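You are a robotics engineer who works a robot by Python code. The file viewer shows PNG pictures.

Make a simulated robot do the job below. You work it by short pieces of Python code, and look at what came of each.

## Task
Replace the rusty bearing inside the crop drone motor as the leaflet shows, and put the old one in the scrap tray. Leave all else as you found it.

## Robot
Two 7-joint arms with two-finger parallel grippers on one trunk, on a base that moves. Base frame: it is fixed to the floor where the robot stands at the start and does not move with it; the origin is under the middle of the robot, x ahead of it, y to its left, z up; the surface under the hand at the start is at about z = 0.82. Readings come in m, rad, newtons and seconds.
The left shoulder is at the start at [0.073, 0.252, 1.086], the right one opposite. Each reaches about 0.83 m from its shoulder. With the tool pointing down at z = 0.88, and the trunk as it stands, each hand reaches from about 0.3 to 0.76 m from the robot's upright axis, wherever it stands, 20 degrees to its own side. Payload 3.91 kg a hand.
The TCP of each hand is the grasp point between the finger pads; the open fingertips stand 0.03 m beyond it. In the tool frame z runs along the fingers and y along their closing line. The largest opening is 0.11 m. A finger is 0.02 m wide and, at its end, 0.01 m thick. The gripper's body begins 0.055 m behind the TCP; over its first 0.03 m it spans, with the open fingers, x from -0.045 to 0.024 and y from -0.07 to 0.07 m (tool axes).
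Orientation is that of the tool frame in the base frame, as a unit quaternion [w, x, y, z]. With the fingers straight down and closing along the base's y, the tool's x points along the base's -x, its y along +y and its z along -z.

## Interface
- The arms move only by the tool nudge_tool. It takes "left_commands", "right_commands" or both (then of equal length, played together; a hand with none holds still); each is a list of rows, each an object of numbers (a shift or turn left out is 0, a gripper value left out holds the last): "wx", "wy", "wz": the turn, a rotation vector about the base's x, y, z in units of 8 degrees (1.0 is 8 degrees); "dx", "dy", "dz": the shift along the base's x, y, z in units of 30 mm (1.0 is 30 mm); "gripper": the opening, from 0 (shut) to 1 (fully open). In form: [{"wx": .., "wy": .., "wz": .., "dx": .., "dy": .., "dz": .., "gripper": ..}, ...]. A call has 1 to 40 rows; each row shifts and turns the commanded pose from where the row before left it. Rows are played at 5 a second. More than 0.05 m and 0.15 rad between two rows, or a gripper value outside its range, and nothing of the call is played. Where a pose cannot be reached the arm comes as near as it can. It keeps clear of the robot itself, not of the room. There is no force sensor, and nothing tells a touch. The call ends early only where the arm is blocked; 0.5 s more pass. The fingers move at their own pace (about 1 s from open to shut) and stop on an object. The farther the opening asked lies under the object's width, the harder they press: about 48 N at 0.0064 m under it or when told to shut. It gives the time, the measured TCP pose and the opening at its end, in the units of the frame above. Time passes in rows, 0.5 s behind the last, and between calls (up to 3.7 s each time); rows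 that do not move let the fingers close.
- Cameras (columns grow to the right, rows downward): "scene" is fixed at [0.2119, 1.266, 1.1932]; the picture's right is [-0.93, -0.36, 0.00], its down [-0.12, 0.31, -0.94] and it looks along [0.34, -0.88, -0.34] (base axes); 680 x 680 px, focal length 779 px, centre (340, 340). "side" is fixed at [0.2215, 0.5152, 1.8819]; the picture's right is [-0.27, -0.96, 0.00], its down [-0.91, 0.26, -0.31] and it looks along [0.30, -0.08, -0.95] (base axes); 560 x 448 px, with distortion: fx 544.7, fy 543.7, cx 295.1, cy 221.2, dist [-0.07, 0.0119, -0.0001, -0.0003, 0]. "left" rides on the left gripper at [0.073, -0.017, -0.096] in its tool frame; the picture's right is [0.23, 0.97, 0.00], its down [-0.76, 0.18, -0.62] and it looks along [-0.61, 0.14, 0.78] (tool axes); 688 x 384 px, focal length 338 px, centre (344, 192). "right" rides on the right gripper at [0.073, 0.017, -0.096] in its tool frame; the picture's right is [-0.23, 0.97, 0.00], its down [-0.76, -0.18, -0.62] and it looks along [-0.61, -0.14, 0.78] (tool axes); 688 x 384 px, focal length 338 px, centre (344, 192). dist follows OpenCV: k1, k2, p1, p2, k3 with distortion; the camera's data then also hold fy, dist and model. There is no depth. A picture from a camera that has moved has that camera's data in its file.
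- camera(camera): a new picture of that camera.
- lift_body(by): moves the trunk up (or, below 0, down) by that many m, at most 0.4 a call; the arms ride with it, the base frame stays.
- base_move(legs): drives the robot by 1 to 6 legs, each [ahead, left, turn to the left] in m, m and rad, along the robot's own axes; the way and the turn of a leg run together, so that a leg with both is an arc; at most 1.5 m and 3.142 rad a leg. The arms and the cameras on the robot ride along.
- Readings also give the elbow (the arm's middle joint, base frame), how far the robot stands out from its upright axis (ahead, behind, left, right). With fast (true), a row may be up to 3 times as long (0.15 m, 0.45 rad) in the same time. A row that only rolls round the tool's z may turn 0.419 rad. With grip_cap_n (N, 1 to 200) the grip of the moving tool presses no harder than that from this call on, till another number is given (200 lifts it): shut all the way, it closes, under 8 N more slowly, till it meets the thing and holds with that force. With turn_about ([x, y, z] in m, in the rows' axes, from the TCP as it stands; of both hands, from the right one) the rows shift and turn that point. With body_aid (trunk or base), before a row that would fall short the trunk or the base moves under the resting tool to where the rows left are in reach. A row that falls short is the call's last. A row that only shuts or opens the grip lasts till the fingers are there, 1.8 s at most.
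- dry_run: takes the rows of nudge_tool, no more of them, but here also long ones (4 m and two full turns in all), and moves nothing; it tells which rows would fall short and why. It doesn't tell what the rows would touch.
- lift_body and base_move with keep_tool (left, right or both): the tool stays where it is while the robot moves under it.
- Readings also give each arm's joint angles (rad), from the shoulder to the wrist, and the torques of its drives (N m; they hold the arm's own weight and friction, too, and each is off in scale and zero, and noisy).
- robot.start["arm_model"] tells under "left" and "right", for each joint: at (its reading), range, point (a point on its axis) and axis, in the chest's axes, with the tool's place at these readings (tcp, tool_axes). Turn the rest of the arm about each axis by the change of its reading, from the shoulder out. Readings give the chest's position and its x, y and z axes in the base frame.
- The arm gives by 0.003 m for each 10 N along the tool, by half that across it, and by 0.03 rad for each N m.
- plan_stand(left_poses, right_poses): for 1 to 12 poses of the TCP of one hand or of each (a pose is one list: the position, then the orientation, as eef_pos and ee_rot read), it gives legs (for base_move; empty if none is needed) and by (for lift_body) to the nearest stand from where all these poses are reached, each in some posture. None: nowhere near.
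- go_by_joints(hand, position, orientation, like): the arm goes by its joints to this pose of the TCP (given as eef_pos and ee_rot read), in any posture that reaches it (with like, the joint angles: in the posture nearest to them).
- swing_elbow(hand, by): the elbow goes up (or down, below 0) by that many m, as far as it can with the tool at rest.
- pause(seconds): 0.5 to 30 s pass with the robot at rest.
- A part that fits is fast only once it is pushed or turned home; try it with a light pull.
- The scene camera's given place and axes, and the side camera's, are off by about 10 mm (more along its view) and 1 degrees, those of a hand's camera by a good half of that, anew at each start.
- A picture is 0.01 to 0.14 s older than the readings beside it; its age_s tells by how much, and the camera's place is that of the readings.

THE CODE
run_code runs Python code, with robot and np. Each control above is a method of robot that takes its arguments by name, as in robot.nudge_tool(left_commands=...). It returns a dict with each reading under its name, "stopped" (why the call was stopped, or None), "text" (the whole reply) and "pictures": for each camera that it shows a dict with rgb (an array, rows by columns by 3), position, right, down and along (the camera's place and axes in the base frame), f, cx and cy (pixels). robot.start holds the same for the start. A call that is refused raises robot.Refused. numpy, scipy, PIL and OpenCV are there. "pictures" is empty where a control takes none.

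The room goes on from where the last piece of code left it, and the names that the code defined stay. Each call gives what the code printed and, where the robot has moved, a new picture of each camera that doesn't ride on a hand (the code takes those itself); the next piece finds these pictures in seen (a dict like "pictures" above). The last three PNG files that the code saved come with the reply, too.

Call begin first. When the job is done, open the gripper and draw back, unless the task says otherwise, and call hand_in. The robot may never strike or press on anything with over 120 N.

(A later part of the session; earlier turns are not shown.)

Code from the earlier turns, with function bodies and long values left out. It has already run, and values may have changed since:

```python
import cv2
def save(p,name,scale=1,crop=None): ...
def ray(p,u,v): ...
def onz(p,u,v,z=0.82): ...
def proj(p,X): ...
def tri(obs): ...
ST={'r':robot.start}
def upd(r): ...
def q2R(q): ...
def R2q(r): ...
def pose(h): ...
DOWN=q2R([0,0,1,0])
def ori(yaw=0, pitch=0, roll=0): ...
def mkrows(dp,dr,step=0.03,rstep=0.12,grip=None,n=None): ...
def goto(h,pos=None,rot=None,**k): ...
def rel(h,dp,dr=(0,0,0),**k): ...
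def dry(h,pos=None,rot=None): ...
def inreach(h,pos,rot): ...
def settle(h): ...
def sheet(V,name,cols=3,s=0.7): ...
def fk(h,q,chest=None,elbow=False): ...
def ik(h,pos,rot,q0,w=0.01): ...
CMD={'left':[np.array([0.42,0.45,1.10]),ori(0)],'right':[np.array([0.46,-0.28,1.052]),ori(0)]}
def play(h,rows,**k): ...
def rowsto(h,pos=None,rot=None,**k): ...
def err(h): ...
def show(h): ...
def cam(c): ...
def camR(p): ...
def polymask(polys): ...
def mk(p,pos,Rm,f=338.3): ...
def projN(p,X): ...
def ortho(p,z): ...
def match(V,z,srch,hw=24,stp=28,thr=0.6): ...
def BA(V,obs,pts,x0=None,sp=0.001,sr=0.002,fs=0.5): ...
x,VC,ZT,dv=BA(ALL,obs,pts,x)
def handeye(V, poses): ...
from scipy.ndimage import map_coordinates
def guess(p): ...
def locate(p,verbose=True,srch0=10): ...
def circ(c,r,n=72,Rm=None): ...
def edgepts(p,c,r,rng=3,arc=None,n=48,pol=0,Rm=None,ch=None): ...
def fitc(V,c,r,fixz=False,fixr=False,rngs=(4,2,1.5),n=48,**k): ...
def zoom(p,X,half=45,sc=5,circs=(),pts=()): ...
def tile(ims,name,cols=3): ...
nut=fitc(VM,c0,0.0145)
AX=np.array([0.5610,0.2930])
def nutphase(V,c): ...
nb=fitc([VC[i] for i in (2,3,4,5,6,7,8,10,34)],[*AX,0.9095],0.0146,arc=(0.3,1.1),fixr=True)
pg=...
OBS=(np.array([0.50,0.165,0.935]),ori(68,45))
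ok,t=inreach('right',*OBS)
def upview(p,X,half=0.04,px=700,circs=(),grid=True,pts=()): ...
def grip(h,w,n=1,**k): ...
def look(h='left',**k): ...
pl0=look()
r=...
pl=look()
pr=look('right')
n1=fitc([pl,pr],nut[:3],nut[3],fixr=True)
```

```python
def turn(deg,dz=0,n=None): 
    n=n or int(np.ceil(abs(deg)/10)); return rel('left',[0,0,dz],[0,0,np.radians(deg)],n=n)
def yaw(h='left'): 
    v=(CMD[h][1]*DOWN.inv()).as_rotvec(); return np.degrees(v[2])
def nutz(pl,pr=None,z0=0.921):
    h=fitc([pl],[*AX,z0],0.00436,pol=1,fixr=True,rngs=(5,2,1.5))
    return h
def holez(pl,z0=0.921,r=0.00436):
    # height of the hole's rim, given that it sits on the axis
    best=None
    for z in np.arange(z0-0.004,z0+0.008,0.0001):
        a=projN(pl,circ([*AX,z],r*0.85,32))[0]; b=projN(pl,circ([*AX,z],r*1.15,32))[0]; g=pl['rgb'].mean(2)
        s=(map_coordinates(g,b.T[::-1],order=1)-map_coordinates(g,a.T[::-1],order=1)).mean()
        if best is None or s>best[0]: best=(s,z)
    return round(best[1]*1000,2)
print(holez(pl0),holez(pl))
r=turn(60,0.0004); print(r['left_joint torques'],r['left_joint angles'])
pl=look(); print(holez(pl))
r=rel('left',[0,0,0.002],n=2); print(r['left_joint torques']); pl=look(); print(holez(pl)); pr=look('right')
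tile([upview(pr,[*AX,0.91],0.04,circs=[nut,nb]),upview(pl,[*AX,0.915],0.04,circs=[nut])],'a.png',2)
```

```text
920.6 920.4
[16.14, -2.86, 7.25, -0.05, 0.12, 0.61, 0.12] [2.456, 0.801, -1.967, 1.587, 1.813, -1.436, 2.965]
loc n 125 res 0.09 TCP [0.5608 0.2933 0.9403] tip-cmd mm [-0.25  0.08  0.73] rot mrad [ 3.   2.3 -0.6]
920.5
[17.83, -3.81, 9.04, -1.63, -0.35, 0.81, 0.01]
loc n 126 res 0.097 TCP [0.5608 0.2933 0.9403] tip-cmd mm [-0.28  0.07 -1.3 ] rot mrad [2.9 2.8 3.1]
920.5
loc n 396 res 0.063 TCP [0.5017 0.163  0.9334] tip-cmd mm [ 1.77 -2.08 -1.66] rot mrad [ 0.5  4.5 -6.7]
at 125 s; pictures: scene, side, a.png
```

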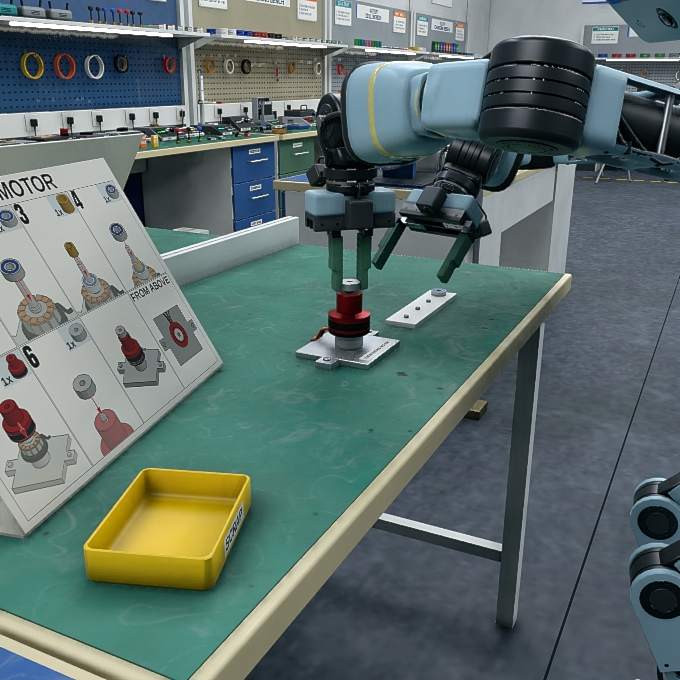

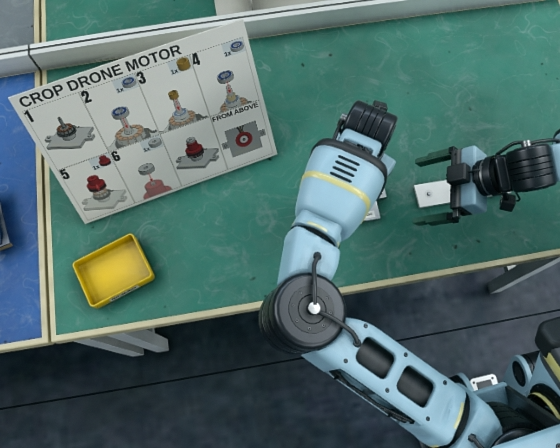

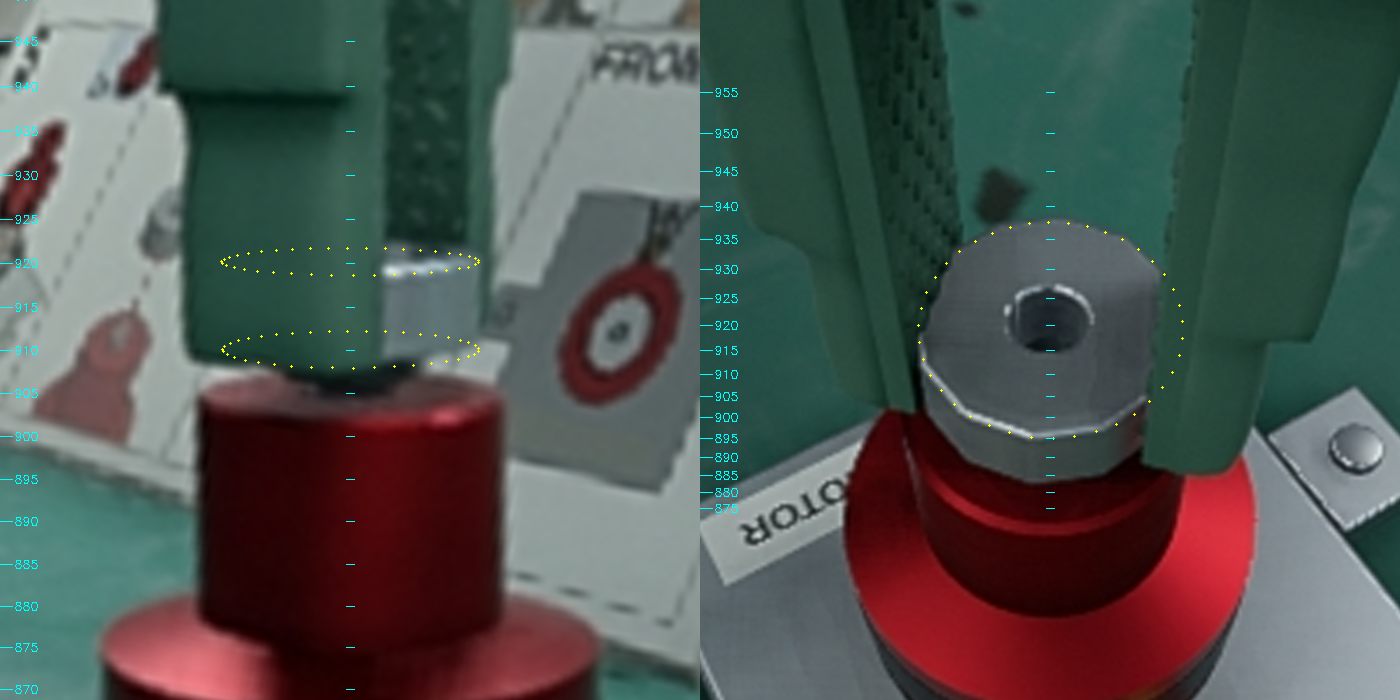

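```python
rel('left',[0,0,-0.002],n=1); grip('left',0.044,1)
turn(-300,-0.0003,n=20); show('left')
pl=look(); print(holez(pl),nutphase([pl],np.r_[AX,0.9206]))
grip('left',0.0,1)
TURNED=113
for i in range(5):
    r=turn(60,0.0004); TURNED+=60; pl=look(); print(TURNED,r['left_joint torques'],r['left_width'],holez(pl))
pr=look('right')
tile([upview(pr,[*AX,0.91],0.04,circs=[nut,nb]),upview(pl,[*AX,0.915],0.04,circs=[nut])],'a.png',2)
```

```text
left cmd [0.561  0.2933 0.9393] err mm [-0.4 -0.8 -0.5] mrad [-6. -0. -4.] w 0.0437 j [ 2.26  0.83 -1.7   1.58  1.69 -1.56 -2.25]
loc n 124 res 0.093 TCP [0.5619 0.292  0.94  ] tip-cmd mm [ 0.92 -1.37  0.73] rot mrad [-2.6 -0.1 -2.8]
920.9 (np.float64(15.942102492999801), np.float64(0.08186003525010341))
loc n 189 res 0.055 TCP [0.5613 0.2937 0.9401] tip-cmd mm [0.29 0.54 0.38] rot mrad [ 3.9  0.4 -4.8]
173 [17.02, -2.41, 8.31, 1.21, 0.61, 0.41, 0.12] 0.026 921.1
loc n 189 res 0.071 TCP [0.5605 0.2935 0.9404] tip-cmd mm [-0.6   0.38  0.26] rot mrad [ 4.9  2.9 -7.3]
233 [18.72, -2.39, 9.58, 0.11, -0.1, 1.17, 0.09] 0.026 921.3
loc n 248 res 0.047 TCP [0.5603 0.2927 0.9407] tip-cmd mm [-0.9  -0.55  0.21] rot mrad [ 3.7  6.8 -4.7]
293 [18.27, -1.6, 9.52, -0.25, -0.37, 0.85, 0.13] 0.026 921.6
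loc n 112 res 0.075 TCP [0.5609 0.292  0.9409] tip-cmd mm [-0.2  -1.31 -0.04] rot mrad [ 0.3  3.3 -4.6]
353 [18.71, -1.18, 9.3, -1.45, -0.56, 0.1, 0.12] 0.026 921.5
loc n 126 res 0.097 TCP [0.5616 0.2923 0.941 ] tip-cmd mm [ 0.61 -1.05 -0.27] rot mrad [-2.  -0.3 -4.5]
413 [19.75, -0.62, 9.85, -0.3, -0.14, 0.05, 0.09] 0.0257 921.5
loc n 404 res 0.06 TCP [0.502  0.1628 0.9333] tip-cmd mm [ 2.01 -2.22 -1.7 ] rot mrad [ 0.8  4.6 -6.8]
at 139 s; pictures: scene, side, a.png
```

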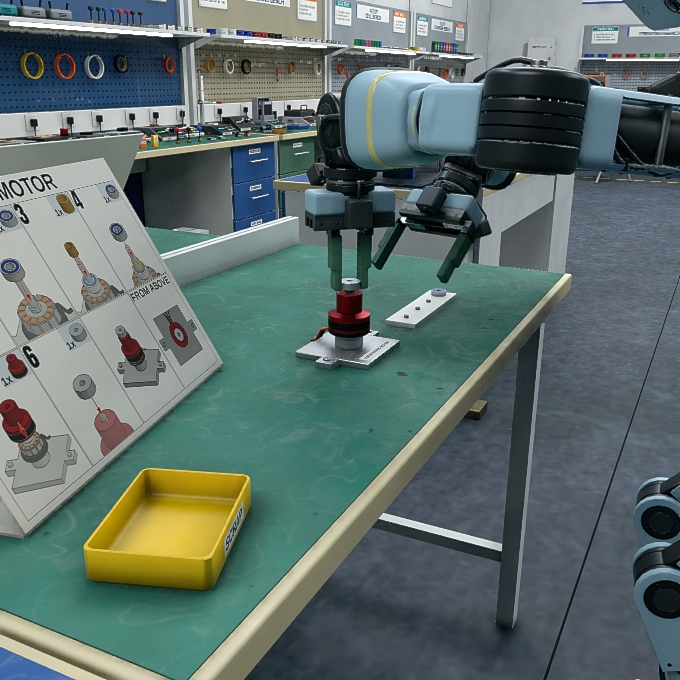

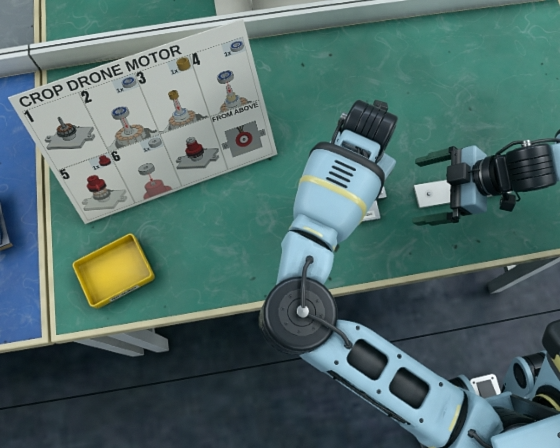

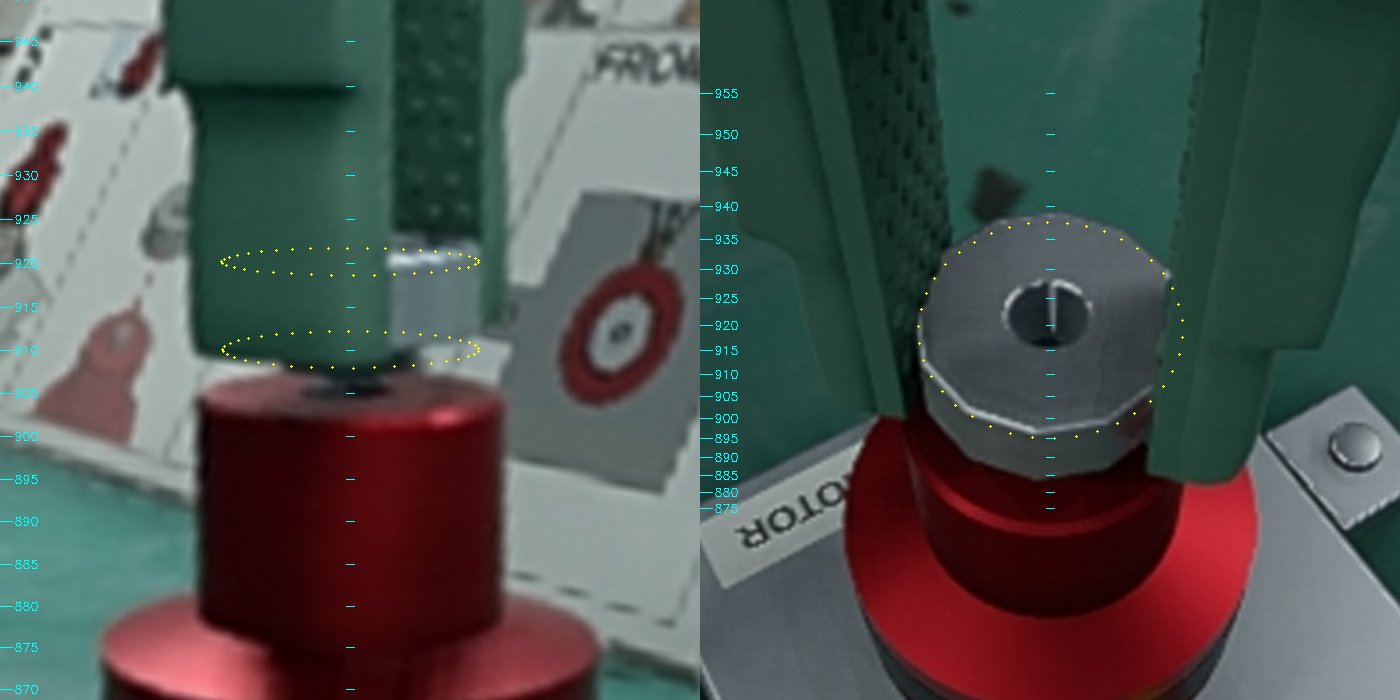

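```python
YAW=128.7
def pulltest(d=0.002):
    a=look(verbose=False); rel('left',[0,0,d],n=2); b=look(verbose=False)
    print('pull: rise',round((b['tip'][2]-a['tip'][2])*1000,2),'tip-cmd',((b['T']-CMD['left'][0])*1000).round(2)); return (b['tip'][2]-a['tip'][2])>0.5*d
NZ=0.9216
for s in range(2):
    if pulltest(): print('FREE'); break
    rel('left',[0,0,-0.002],n=1); grip('left',0.044,1)
    pl=look(verbose=False); NZ=holez(pl,NZ)/1000; ph=nutphase([pl],np.r_[AX,NZ])[0]
    y0=(ph-15)%30-180; y0-= 30*(y0>-172); print('nut z',NZ,'phase',ph,'y0',y0)
    turn(y0-YAW,NZ+0.0187-CMD['left'][0][2],n=20); YAW=y0
    grip('left',0.0,1)
    for i in range(2):
        r=turn(150,0.0008); YAW+=150; TURNED+=150; pl=look(); NZ=holez(pl,NZ)/1000; print(TURNED,r['left_joint torques'],r['left_width'],NZ)
pr=look('right')
tile([upview(pr,[*AX,0.91],0.04,circs=[nut,nb]),upview(pl,[*AX,0.915],0.04,circs=[nut])],'a.png',2)
```

```text
pull: rise 0.04 tip-cmd [ 0.66 -0.95 -2.24]
nut z 0.9215 phase 17.850515771968915 y0 -177.1494842280311
loc n 156 res 0.048 TCP [0.5602 0.2932 0.9419] tip-cmd mm [-0.91  0.04  0.91] rot mrad [ 4.9  3.4 -4.2]
563 [17.29, -1.34, 9.0, 1.29, 0.03, 1.37, 0.13] 0.0262 0.9224
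loc n 109 res 0.103 TCP [0.5617 0.2922 0.9424] tip-cmd mm [ 0.64 -1.17  0.62] rot mrad [-2.9  1.4 -0.7]
713 [18.95, 0.82, 9.43, 0.43, -0.75, 0.34, 0.09] 0.0262 0.9225
pull: rise 0.01 tip-cmd [ 0.61 -1.13 -1.36]
nut z 0.9225 phase 16.71862295170647 y0 -178.28137704829354
loc n 166 res 0.044 TCP [0.5608 0.293  0.944 ] tip-cmd mm [-0.14 -0.32  1.97] rot mrad [ 1.  -1.1 -2. ]
863 [18.41, 0.08, 9.3, 1.04, -0.12, 0.18, 0.12] 0.0248 0.9235
loc n 119 res 0.092 TCP [0.5611 0.2928 0.9446] tip-cmd mm [ 0.09 -0.46  1.76] rot mrad [ 0.2  1.5 -1.2]
1013 [20.33, 0.5, 10.47, 0.82, -0.27, 0.09, 0.1] 0.0248 0.9237000000000001
loc n 389 res 0.057 TCP [0.502  0.1627 0.9332] tip-cmd mm [ 1.99 -2.29 -1.84] rot mrad [ 0.5  5.  -7. ]
at 166 s; pictures: scene, side, a.png
```

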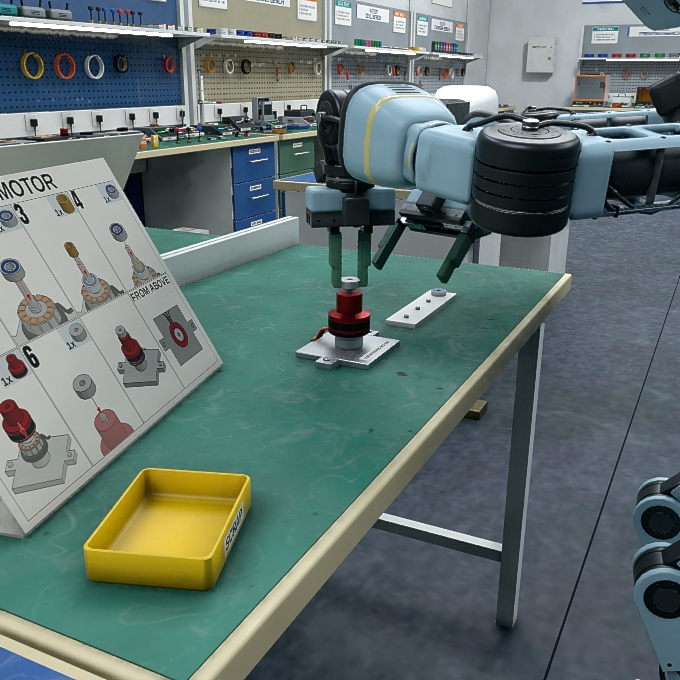

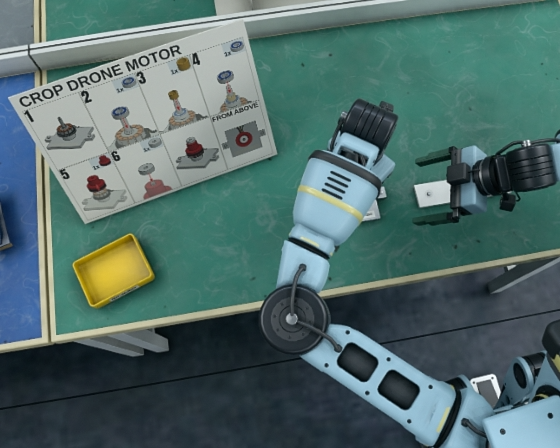

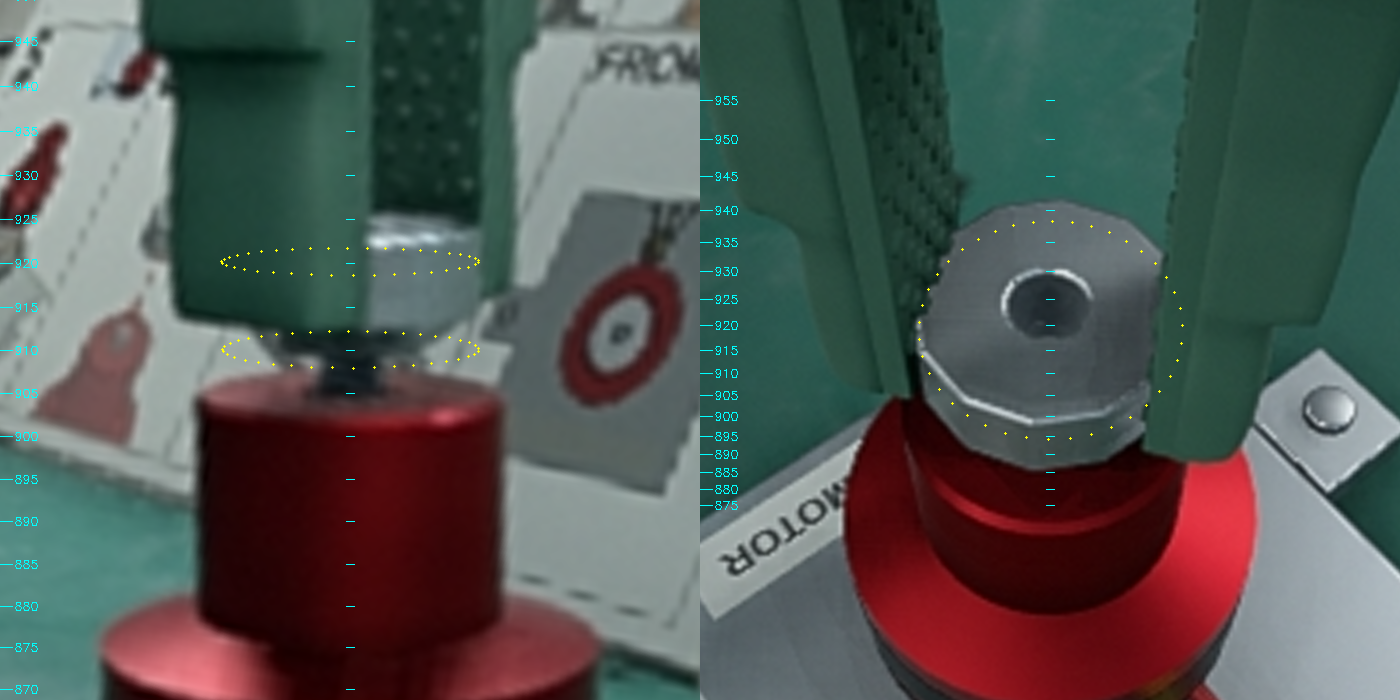

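```python
print(ST['r']['left_elbow'],ST['r']['chest position'],ST['r']['left_joint angles'])
free=False
for s in range(2):
    if pulltest(): free=True; print('FREE'); break
    rel('left',[0,0,-0.002],n=1); grip('left',0.044,1)
    pl=look(verbose=False); NZ=holez(pl,NZ)/1000; ph=nutphase([pl],np.r_[AX,NZ])[0]
    y0=(ph-15)%30-180; y0-= 30*(y0>-172); print('nut z',NZ,'phase',ph,'y0',y0)
    turn(y0-YAW,NZ+0.0180-CMD['left'][0][2],n=20); YAW=y0
    if ST['r']['left_elbow'][2]<1.09: upd(robot.swing_elbow(hand='left',by=0.05))
    look()
    grip('left',0.0,1)
    for i in range(2):
        r=turn(150,0.0008); YAW+=150; TURNED+=150; pl=look(); NZ=holez(pl,NZ)/1000; print(TURNED,r['left_joint torques'],r['left_width'],NZ,r['left_elbow'],r['chest position'])
        if i==0:
            if pulltest(): free=True; print('FREE'); break
            rel('left',[0,0,-0.002],n=1)
    if free: break
pr=look('right');pl=look()
tile([upview(pr,[*AX,0.91],0.04,circs=[nut,nb]),upview(pl,[*AX,0.915],0.04,circs=[nut])],'a.png',2)
```

```text
[0.3168, 0.4792, 1.0914] [0.0535, -0.0001, 1.1158] [1.995, 0.824, -1.358, 1.578, 1.515, -1.721, 2.869]
pull: rise 0.03 tip-cmd [ 0.18 -0.51 -0.25]
nut z 0.9236 phase 10.765688331365373 y0 -184.23431166863463
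loc n 112 res 0.085 TCP [0.5614 0.2931 0.9443] tip-cmd mm [ 0.44 -0.12  2.73] rot mrad [ 3.5  0.4 -6.1]
loc n 154 res 0.052 TCP [0.5606 0.2931 0.9449] tip-cmd mm [-0.38 -0.13  2.55] rot mrad [1.3 1.  2.9]
1163 [17.15, -0.62, 8.57, 1.48, 0.24, 0.35, 0.12] 0.0247 0.9245 [0.3155, 0.4774, 1.0949] [0.0525, 0.002, 1.113]
pull: rise 0.01 tip-cmd [-0.31 -0.17  0.54]
loc n 116 res 0.083 TCP [0.5615 0.2926 0.9455] tip-cmd mm [ 0.44 -0.67  2.28] rot mrad [-0.3  2.7 -5.7]
1313 [20.16, 0.48, 10.33, 0.89, -0.34, 0.37, 0.12] 0.0247 0.9244 [0.3155, 0.4763, 1.0939] [0.0532, 0.0012, 1.1129]
pull: rise 0.06 tip-cmd [ 0.46 -0.72  0.38]
nut z 0.9242999999999999 phase 17.844794261409575 y0 -177.15520573859044
loc n 124 res 0.102 TCP [0.5617 0.2927 0.9483] tip-cmd mm [ 0.74 -0.68  6.04] rot mrad [-2.4 -0.1 -6.6]
loc n 176 res 0.053 TCP [0.5608 0.2931 0.9487] tip-cmd mm [-0.26 -0.18  5.65] rot mrad [-0.1  2.2 -0.8]
1463 [17.64, -1.1, 8.27, 0.82, -0.25, 0.82, 0.1] 0.0265 0.9262999999999999 [0.3178, 0.48, 1.0976] [0.052, 0.0002, 1.1162]
pull: rise 2.6 tip-cmd [ 0.71 -0.61  6.26]
FREE
loc n 399 res 0.066 TCP [0.5019 0.1624 0.9334] tip-cmd mm [ 1.92 -2.58 -1.59] rot mrad [ 0.8  4.6 -6.9]
loc n 181 res 0.049 TCP [0.5617 0.2927 0.9513] tip-cmd mm [ 0.7  -0.63  6.25] rot mrad [ 0.2  0.7 -3.7]
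at 192 s; pictures: scene, side, a.png
```

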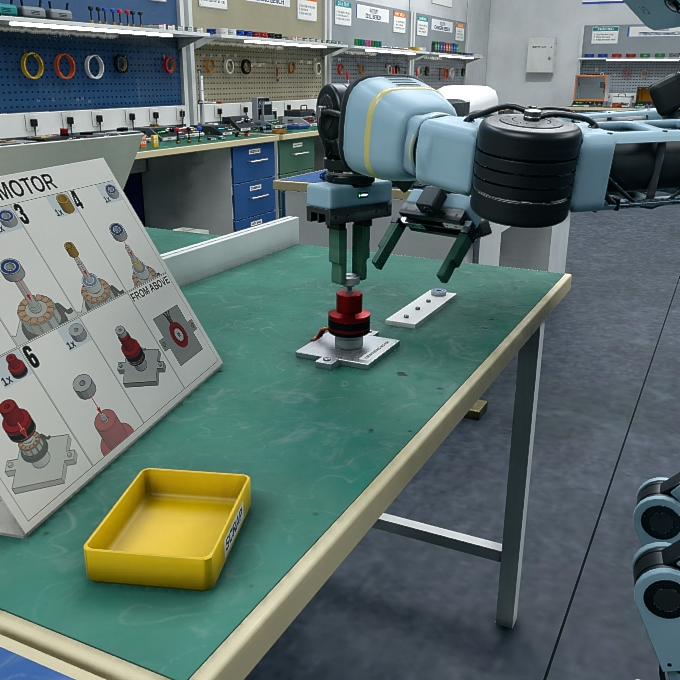

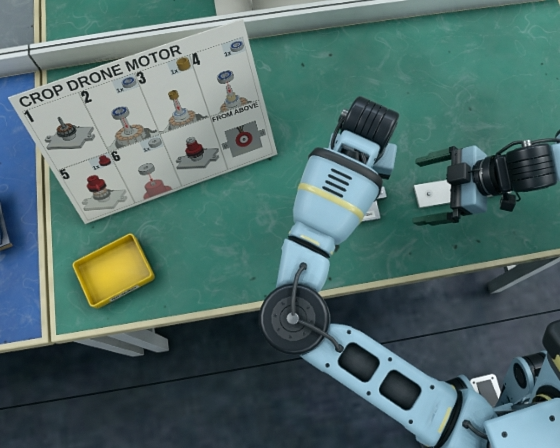

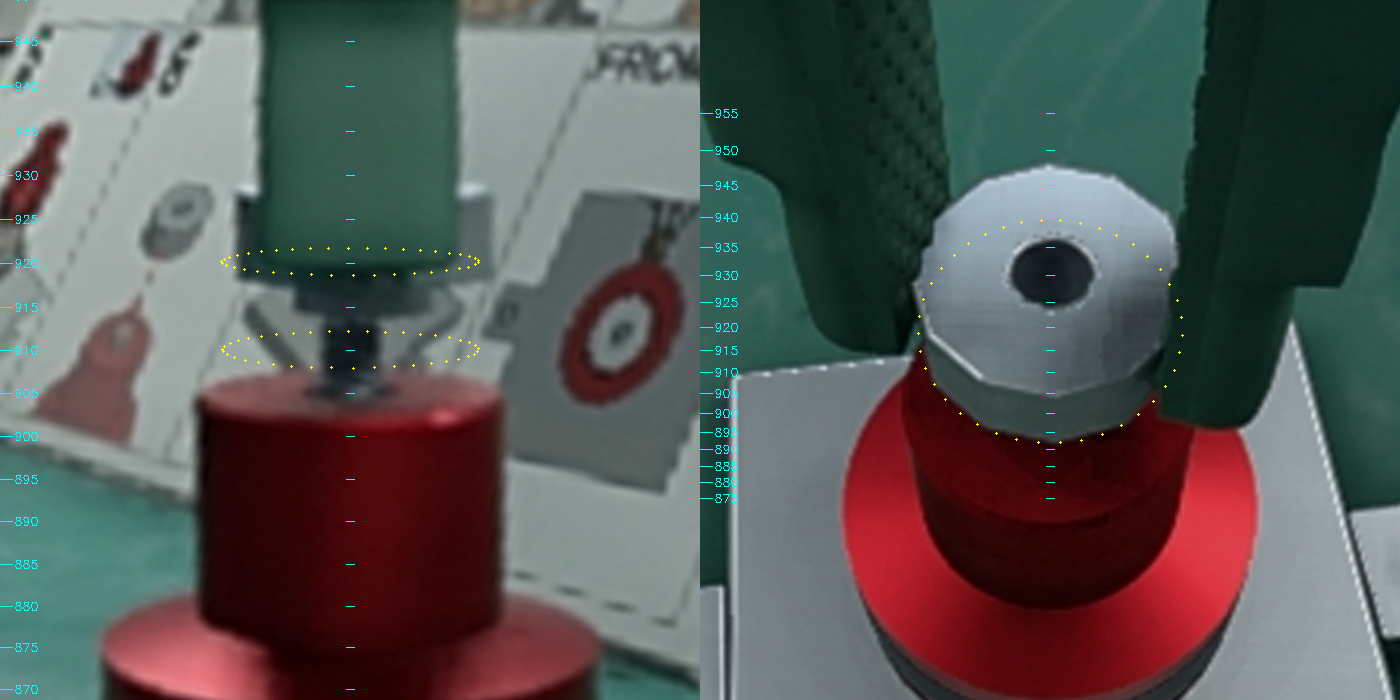

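```python
def sync(h='left',q=None):
    q=q or look(h,verbose=False); d=q['T']-CMD[h][0]; CMD[h][0]=q['T'].copy(); print('sync',(d*1000).round(2)); q['cmd']=(CMD[h][0].copy(),CMD[h][1]); return q
sync()
rel('left',[0,0,0.008],n=4); rel('left',[0,0,0.017],n=3)
pl=look(); pr=look('right')
zt=pl['T'][2]-0.0223
nh=fitc([pl,pr],[*pl['T'][:2],zt],0.0146,fixr=True)
nh2=fitc([pl],[*pl['T'][:2],zt],0.00436,pol=1,fixr=True)
tile([upview(pr,[*AX,0.925],0.04,circs=[nh]),upview(pl,[*AX,0.93],0.04,circs=[nh,nh2])],'a.png',2)
```

```text
sync [ 0.73 -0.61  6.24]
loc n 238 res 0.048 TCP [0.5615 0.2927 0.9765] tip-cmd mm [-0.26 -0.02  0.17] rot mrad [ 0.3 -0.1 -5. ]
loc n 391 res 0.057 TCP [0.5018 0.1627 0.9336] tip-cmd mm [ 1.8  -2.35 -1.39] rot mrad [ 0.8  4.4 -6.6]
circle [561.97 292.57 953.38  14.6 ] n 66 res 0.25
circle [562.59 292.4  952.89   4.36] n 50 res 0.15
at 194 s; pictures: scene, side, a.png
```

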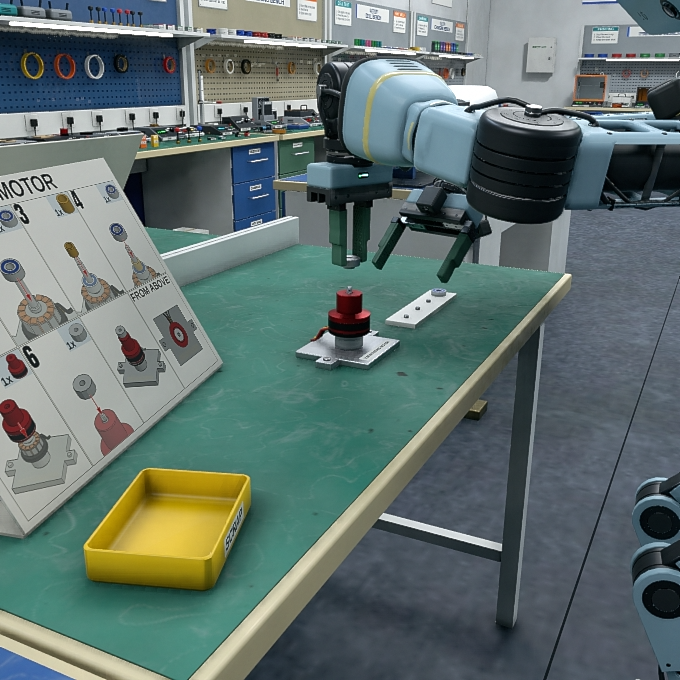

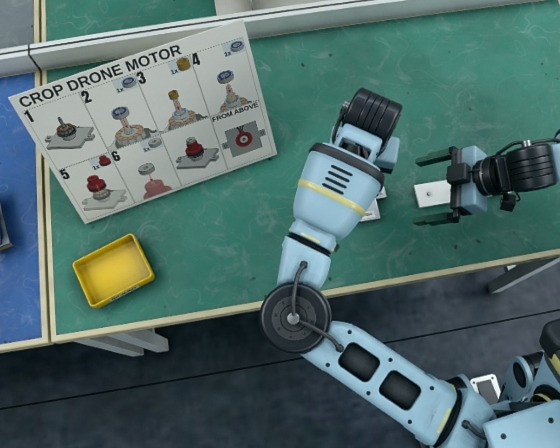

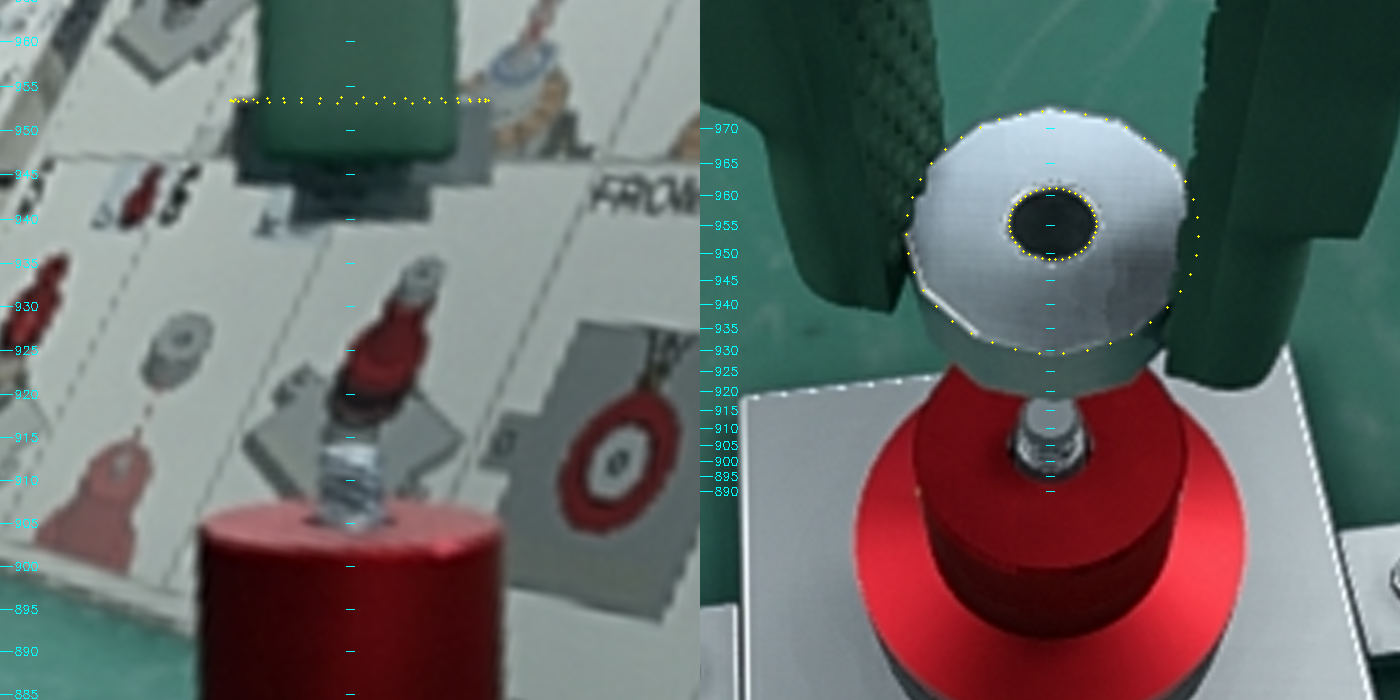

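```python
NUT_T=pl['TR'].inv().apply(nh[:3]-pl['T']); print('nut in tool',NUT_T*1000)
RPARK=(np.array([0.44,-0.25,1.02]),ori(40,30))
def rpark():
    goto('right',[0.47,0.08,0.97],ori(60,40)); goto('right',*RPARK)
def robs():
    goto('right',[0.47,0.08,0.97],ori(60,40)); goto('right',*OBS)
rpark()
VP=[VC[i] for i in (14,15,16,17,18,28,29,31,32)]
PEG=[]
for c,_ in pg:
    t=fitc(VP,[c[0],c[1],0.8325],0.003,rngs=(2,1.5,1),arc=(-0.2,1.1),pol=-1)
    b=fitc(VP,[t[0],t[1],0.8275],0.004,rngs=(2,1.5,1),arc=(0.0,1.1),pol=1)
    PEG.append((t,b))
tile([zoom(VC[i],PEG[k][0][:3],18,12,PEG[k]) for k in range(3) for i in (14,17,32)],'a.png',3)
```

```text
nut in tool [-0.4916  0.1429 23.1209]
circle [514.    31.39 831.93   3.06] n 214 res 0.21
circle [514.1   31.43 827.58   3.87] n 196 res 0.08
circle [519.18  81.1  831.72   3.04] n 226 res 0.17
circle [519.21  81.12 827.52   3.88] n 218 res 0.08
circle [524.26 130.81 831.94   2.99] n 229 res 0.25
circle [524.3  130.82 827.55   3.87] n 215 res 0.08
at 199 s; pictures: scene, side, a.png
```

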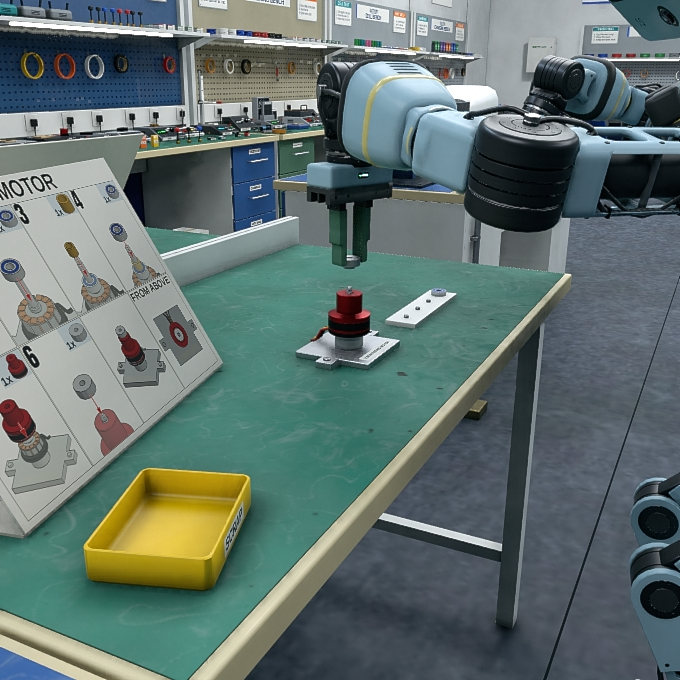

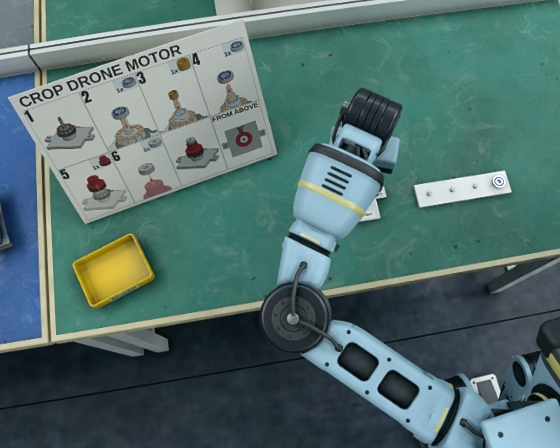

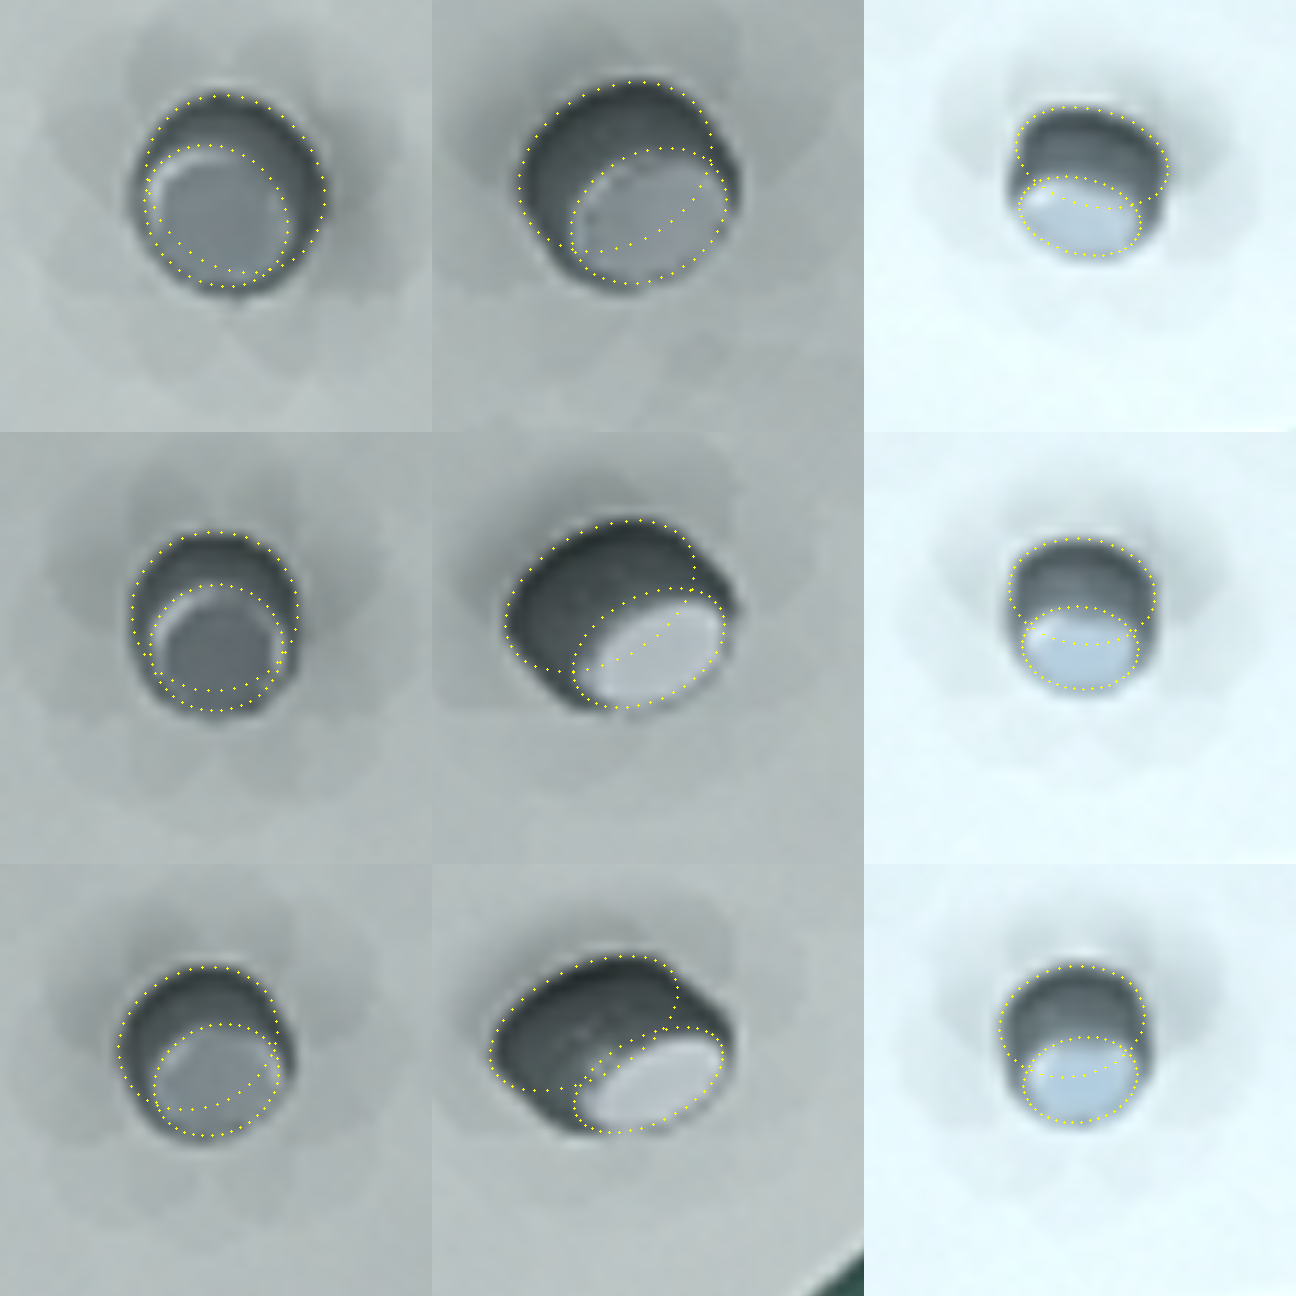

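```python
PG=[np.array([0.52428,0.13082]),np.array([0.5192,0.08111]),np.array([0.51408,0.03142]),np.array([0.50898,-0.01828])]; ZS=0.8275
def held(q,tp): return q['T']+q['TR'].apply(tp)
def servo(tp,target,tol=0.00015,it=5,ztol=0.0004,h='left'):
    for i in range(it+1):
        q=look(h,verbose=False); e=np.array(target)-held(q,tp)
        print(' servo err mm',(e*1000).round(2),'tilt mrad',(q['TR'].apply([0,0,1])[:2]*1000).round(1))
        if (np.linalg.norm(e[:2])<tol and abs(e[2])<ztol) or i==it: break
        assert np.linalg.norm(e)<0.012
        rel(h,e,n=2)
    CMD[h][0]=q['T'].copy(); return q
NB_T=NUT_T+[0,0,0.014]
goto('left',[AX[0],AX[1],0.99]); goto('left',[*PG[0],0.96],ori(-27)); goto('left',[*PG[0],ZS+0.0371+0.012],step=0.02)
q=servo(NB_T,[*PG[0],ZS+0.007])
c=held(q,NUT_T); h2=fitc([q],c,0.00436,pol=1,fixr=True,fixz=True); print(c)
tile([upview(q,[*PG[0],0.84],0.04,circs=[np.r_[c,0.0146],h2])],'a.png',1)
```

```text
servo err mm [-0.34  0.   -3.94] tilt mrad [ 0.2 -0.2]
 servo err mm [0.6  0.52 0.  ] tilt mrad [-1.   0.6]
 servo err mm [-0.3  -1.04 -0.55] tilt mrad [0.  0.2]
 servo err mm [ 0.14  0.16 -0.38] tilt mrad [-0.  -0.4]
 servo err mm [-0.61 -0.21  0.74] tilt mrad [-0.1 -0.2]
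 servo err mm [ 0.3   0.36 -0.44] tilt mrad [0.1 0.3]
circle [524.25 130.37 848.94   4.36] n 50 res 0.24
[0.524  0.1305 0.8489]
at 205 s; pictures: scene, side, a.png
```

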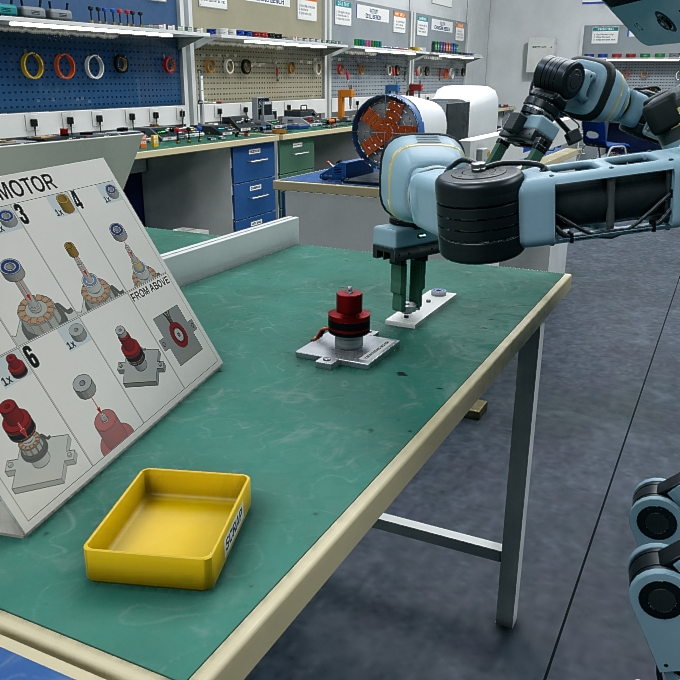

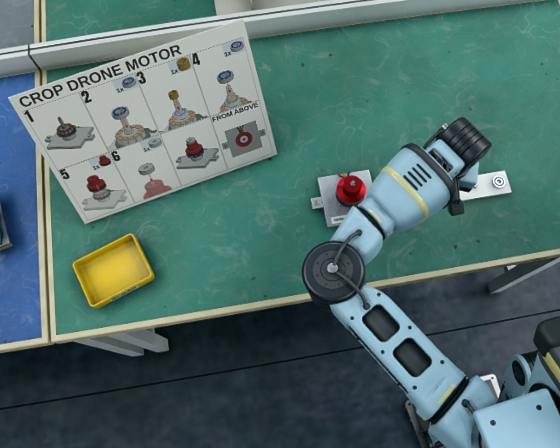

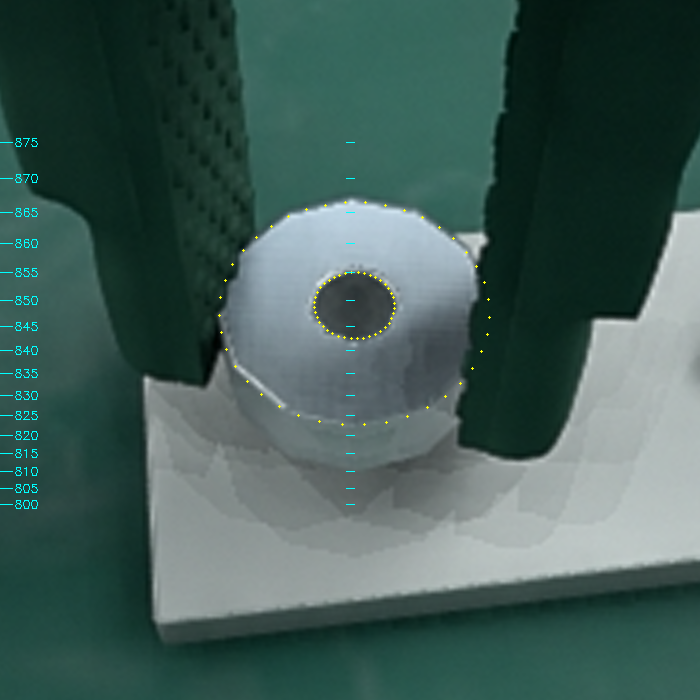

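```python
def tipnow(): return held(look(verbose=False),NB_T)
p0=tipnow()
for d in [(0,0,0),(0,0,0),(0.2,0,0),(0.2,0,0),(0.2,0,0),(-0.2,0,0),(-0.2,0,0),(-0.2,0,0),(0,0.2,0),(0,0.2,0),(0,0.2,0),(0,-0.2,0),(0,-0.2,0),(0,-0.2,0),(0,0,1),(0,0,1),(0,0,-1),(0,0,-1)]:
    rel('left',np.array(d)/1000,n=1); a=tipnow(); settle('left'); b=tipnow(); print(d,((a-p0)*1000).round(2),((b-p0)*1000).round(2),ST['r']['chest position'])
```

```text
(0, 0, 0) [0.06 0.13 0.1 ] [0.1  0.22 0.05] [0.057, 0.0003, 1.0964]
(0, 0, 0) [0.1  0.24 0.03] [ 0.06  0.2  -0.03] [0.057, 0.0003, 1.0964]
(0.2, 0, 0) [ 1.04  0.62 -0.05] [ 0.59  0.46 -0.11] [0.057, 0.0003, 1.0964]
(0.2, 0, 0) [ 0.55  0.51 -0.13] [ 0.63  0.52 -0.13] [0.057, 0.0003, 1.0964]
(0.2, 0, 0) [ 0.94 -0.28 -0.21] [ 1.   -0.41 -0.13] [0.057, 0.0003, 1.0964]
(-0.2, 0, 0) [ 1.07 -0.33  0.73] [ 1.02 -0.39  0.75] [0.057, 0.0003, 1.0964]
(-0.2, 0, 0) [ 1.07 -0.41  0.75] [ 1.01 -0.31  0.73] [0.057, 0.0003, 1.0964]
(-0.2, 0, 0) [ 0.99 -0.34  0.73] [ 0.95 -0.3   0.75] [0.057, 0.0003, 1.0964]
(0, 0.2, 0) [ 0.99 -0.31  0.74] [ 0.97 -0.34  0.75] [0.057, 0.0003, 1.0964]
(0, 0.2, 0) [ 0.65  0.5  -0.39] [ 0.68  0.55 -0.44] [0.057, 0.0003, 1.0964]
(0, 0.2, 0) [0.68 0.63 0.61] [0.69 0.64 0.61] [0.057, 0.0003, 1.0964]
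(0, -0.2, 0) [-0.32  0.15  0.6 ] [-0.27  0.23  0.47] [0.057, 0.0003, 1.0964]
(0, -0.2, 0) [ 0.11 -0.57  0.45] [ 0.15 -0.65  0.41] [0.057, 0.0003, 1.0964]
(0, -0.2, 0) [ 0.14 -0.68  0.44] [ 0.13 -0.69  0.41] [0.057, 0.0003, 1.0964]
(0, 0, 1) [ 0.21 -0.62  1.31] [ 0.12 -0.63  1.46] [0.057, 0.0003, 1.0964]
(0, 0, 1) [ 0.16 -0.68  1.38] [ 0.08 -0.63  1.38] [0.057, 0.0003, 1.0964]
(0, 0, -1) [ 0.08 -0.61  1.41] [ 0.11 -0.63  1.42] [0.057, 0.0003, 1.0964]
(0, 0, -1) [ 0.13 -0.68 -0.26] [ 0.11 -0.7  -0.25] [0.057, 0.0003, 1.0964]
at 222 s; pictures: scene, side
```

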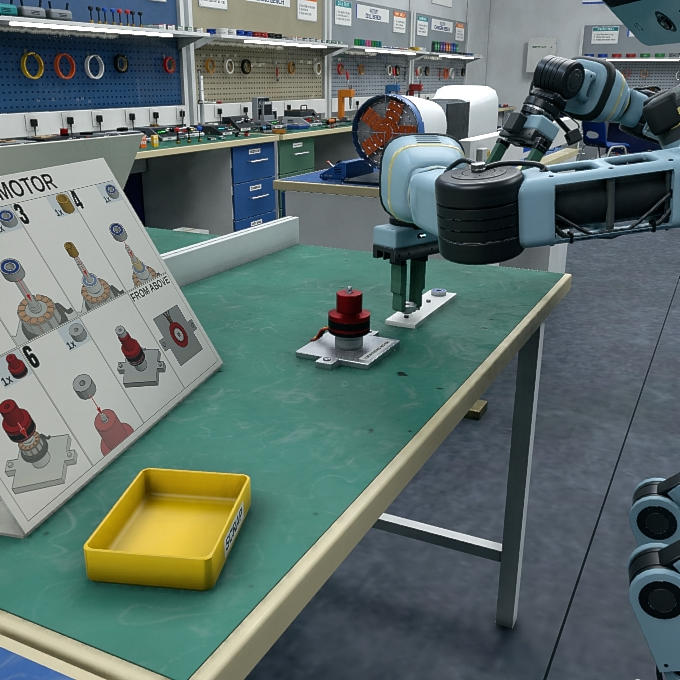

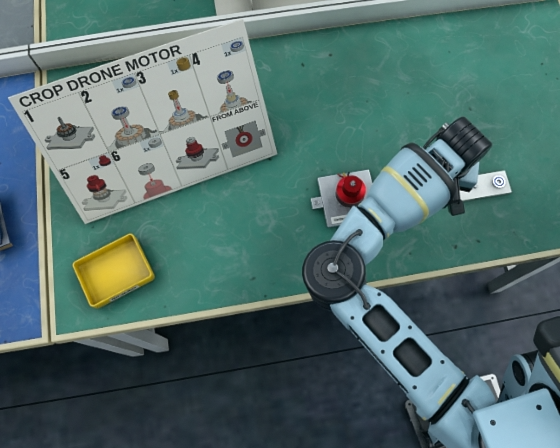

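```python
def servo(tp,target,tol=0.00035,it=7,ztol=0.0007,h='left',g=0.55):
    for i in range(it+1):
        q=look(h,verbose=False); e=np.array(target)-held(q,tp)
        print(' servo err mm',(e*1000).round(2),'tilt mrad',(q['TR'].apply([0,0,1])[:2]*1000).round(1))
        if (np.linalg.norm(e[:2])<tol and abs(e[2])<ztol) or i==it: break
        assert np.linalg.norm(e)<0.012
        rel(h,np.where(np.abs(e)>0.0015,e-np.sign(e)*0.0004,e*g),n=2)
    CMD[h][0]=q['T'].copy(); return q
def state(tp,target,tag=''):
    q=look(verbose=False); print(tag,'off mm',((held(q,tp)-target)*1000).round(2),'T-cmd',((q['T']-CMD['left'][0])*1000).round(2),'tilt',(q['TR'].apply([0,0,1])[:2]*1000).round(1),'tq',ST['r']['left_joint torques'],'w',ST['r']['left_width']); return q
q=servo(NB_T,[*PG[0],ZS+0.006])
for i in range(3):
    rel('left',[0,0,-0.002],n=2); q=state(NB_T,np.r_[PG[0],ZS])
c=held(q,NUT_T); h2=fitc([q],c,0.00436,pol=1,fixr=True,fixz=True); print(c)
tile([upview(q,[*PG[0],0.84],0.04,circs=[np.r_[c,0.0146],h2])],'a.png',1)
```

```text
servo err mm [ 0.19  1.07 -1.24] tilt mrad [-0.7  0. ]
 servo err mm [-0.39 -0.13 -1.27] tilt mrad [-0.4  0.3]
 servo err mm [-0.5  -0.19 -0.  ] tilt mrad [-0.4  0.3]
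 servo err mm [ 0.55  0.31 -0.08] tilt mrad [0.2 0.2]
 servo err mm [ 0.88 -0.72  0.1 ] tilt mrad [0.  0.1]
 servo err mm [0.57 0.07 0.21] tilt mrad [-0.4 -0.2]
 servo err mm [-0.7   0.64  0.38] tilt mrad [-0.7  0.1]
 servo err mm [-0.81  0.79  0.28] tilt mrad [0.  0.1]
 off mm [ 0.69 -0.19  4.2 ] T-cmd [-0.08  0.58  0.48] tilt [-1.   0.6] tq [17.73, -0.3, 7.91, 1.61, -0.11, 0.11, 0.07] w 0.0265
 off mm [ 0.54 -0.17  3.1 ] T-cmd [-0.25  0.62  1.37] tilt [-0.5 -0. ] tq [17.16, -0.26, 7.69, 1.46, -0.25, 0.23, 0.05] w 0.0265
 off mm [ 0.29 -0.19  0.68] T-cmd [-0.53  0.6   0.96] tilt [0.1 0.1] tq [18.0, 0.63, 8.13, 1.63, -0.05, 0.09, 0.05] w 0.0265
circle [524.85 130.54 842.18   4.36] n 50 res 0.16
[0.5246 0.1306 0.8422]
at 228 s; pictures: scene, side, a.png
```

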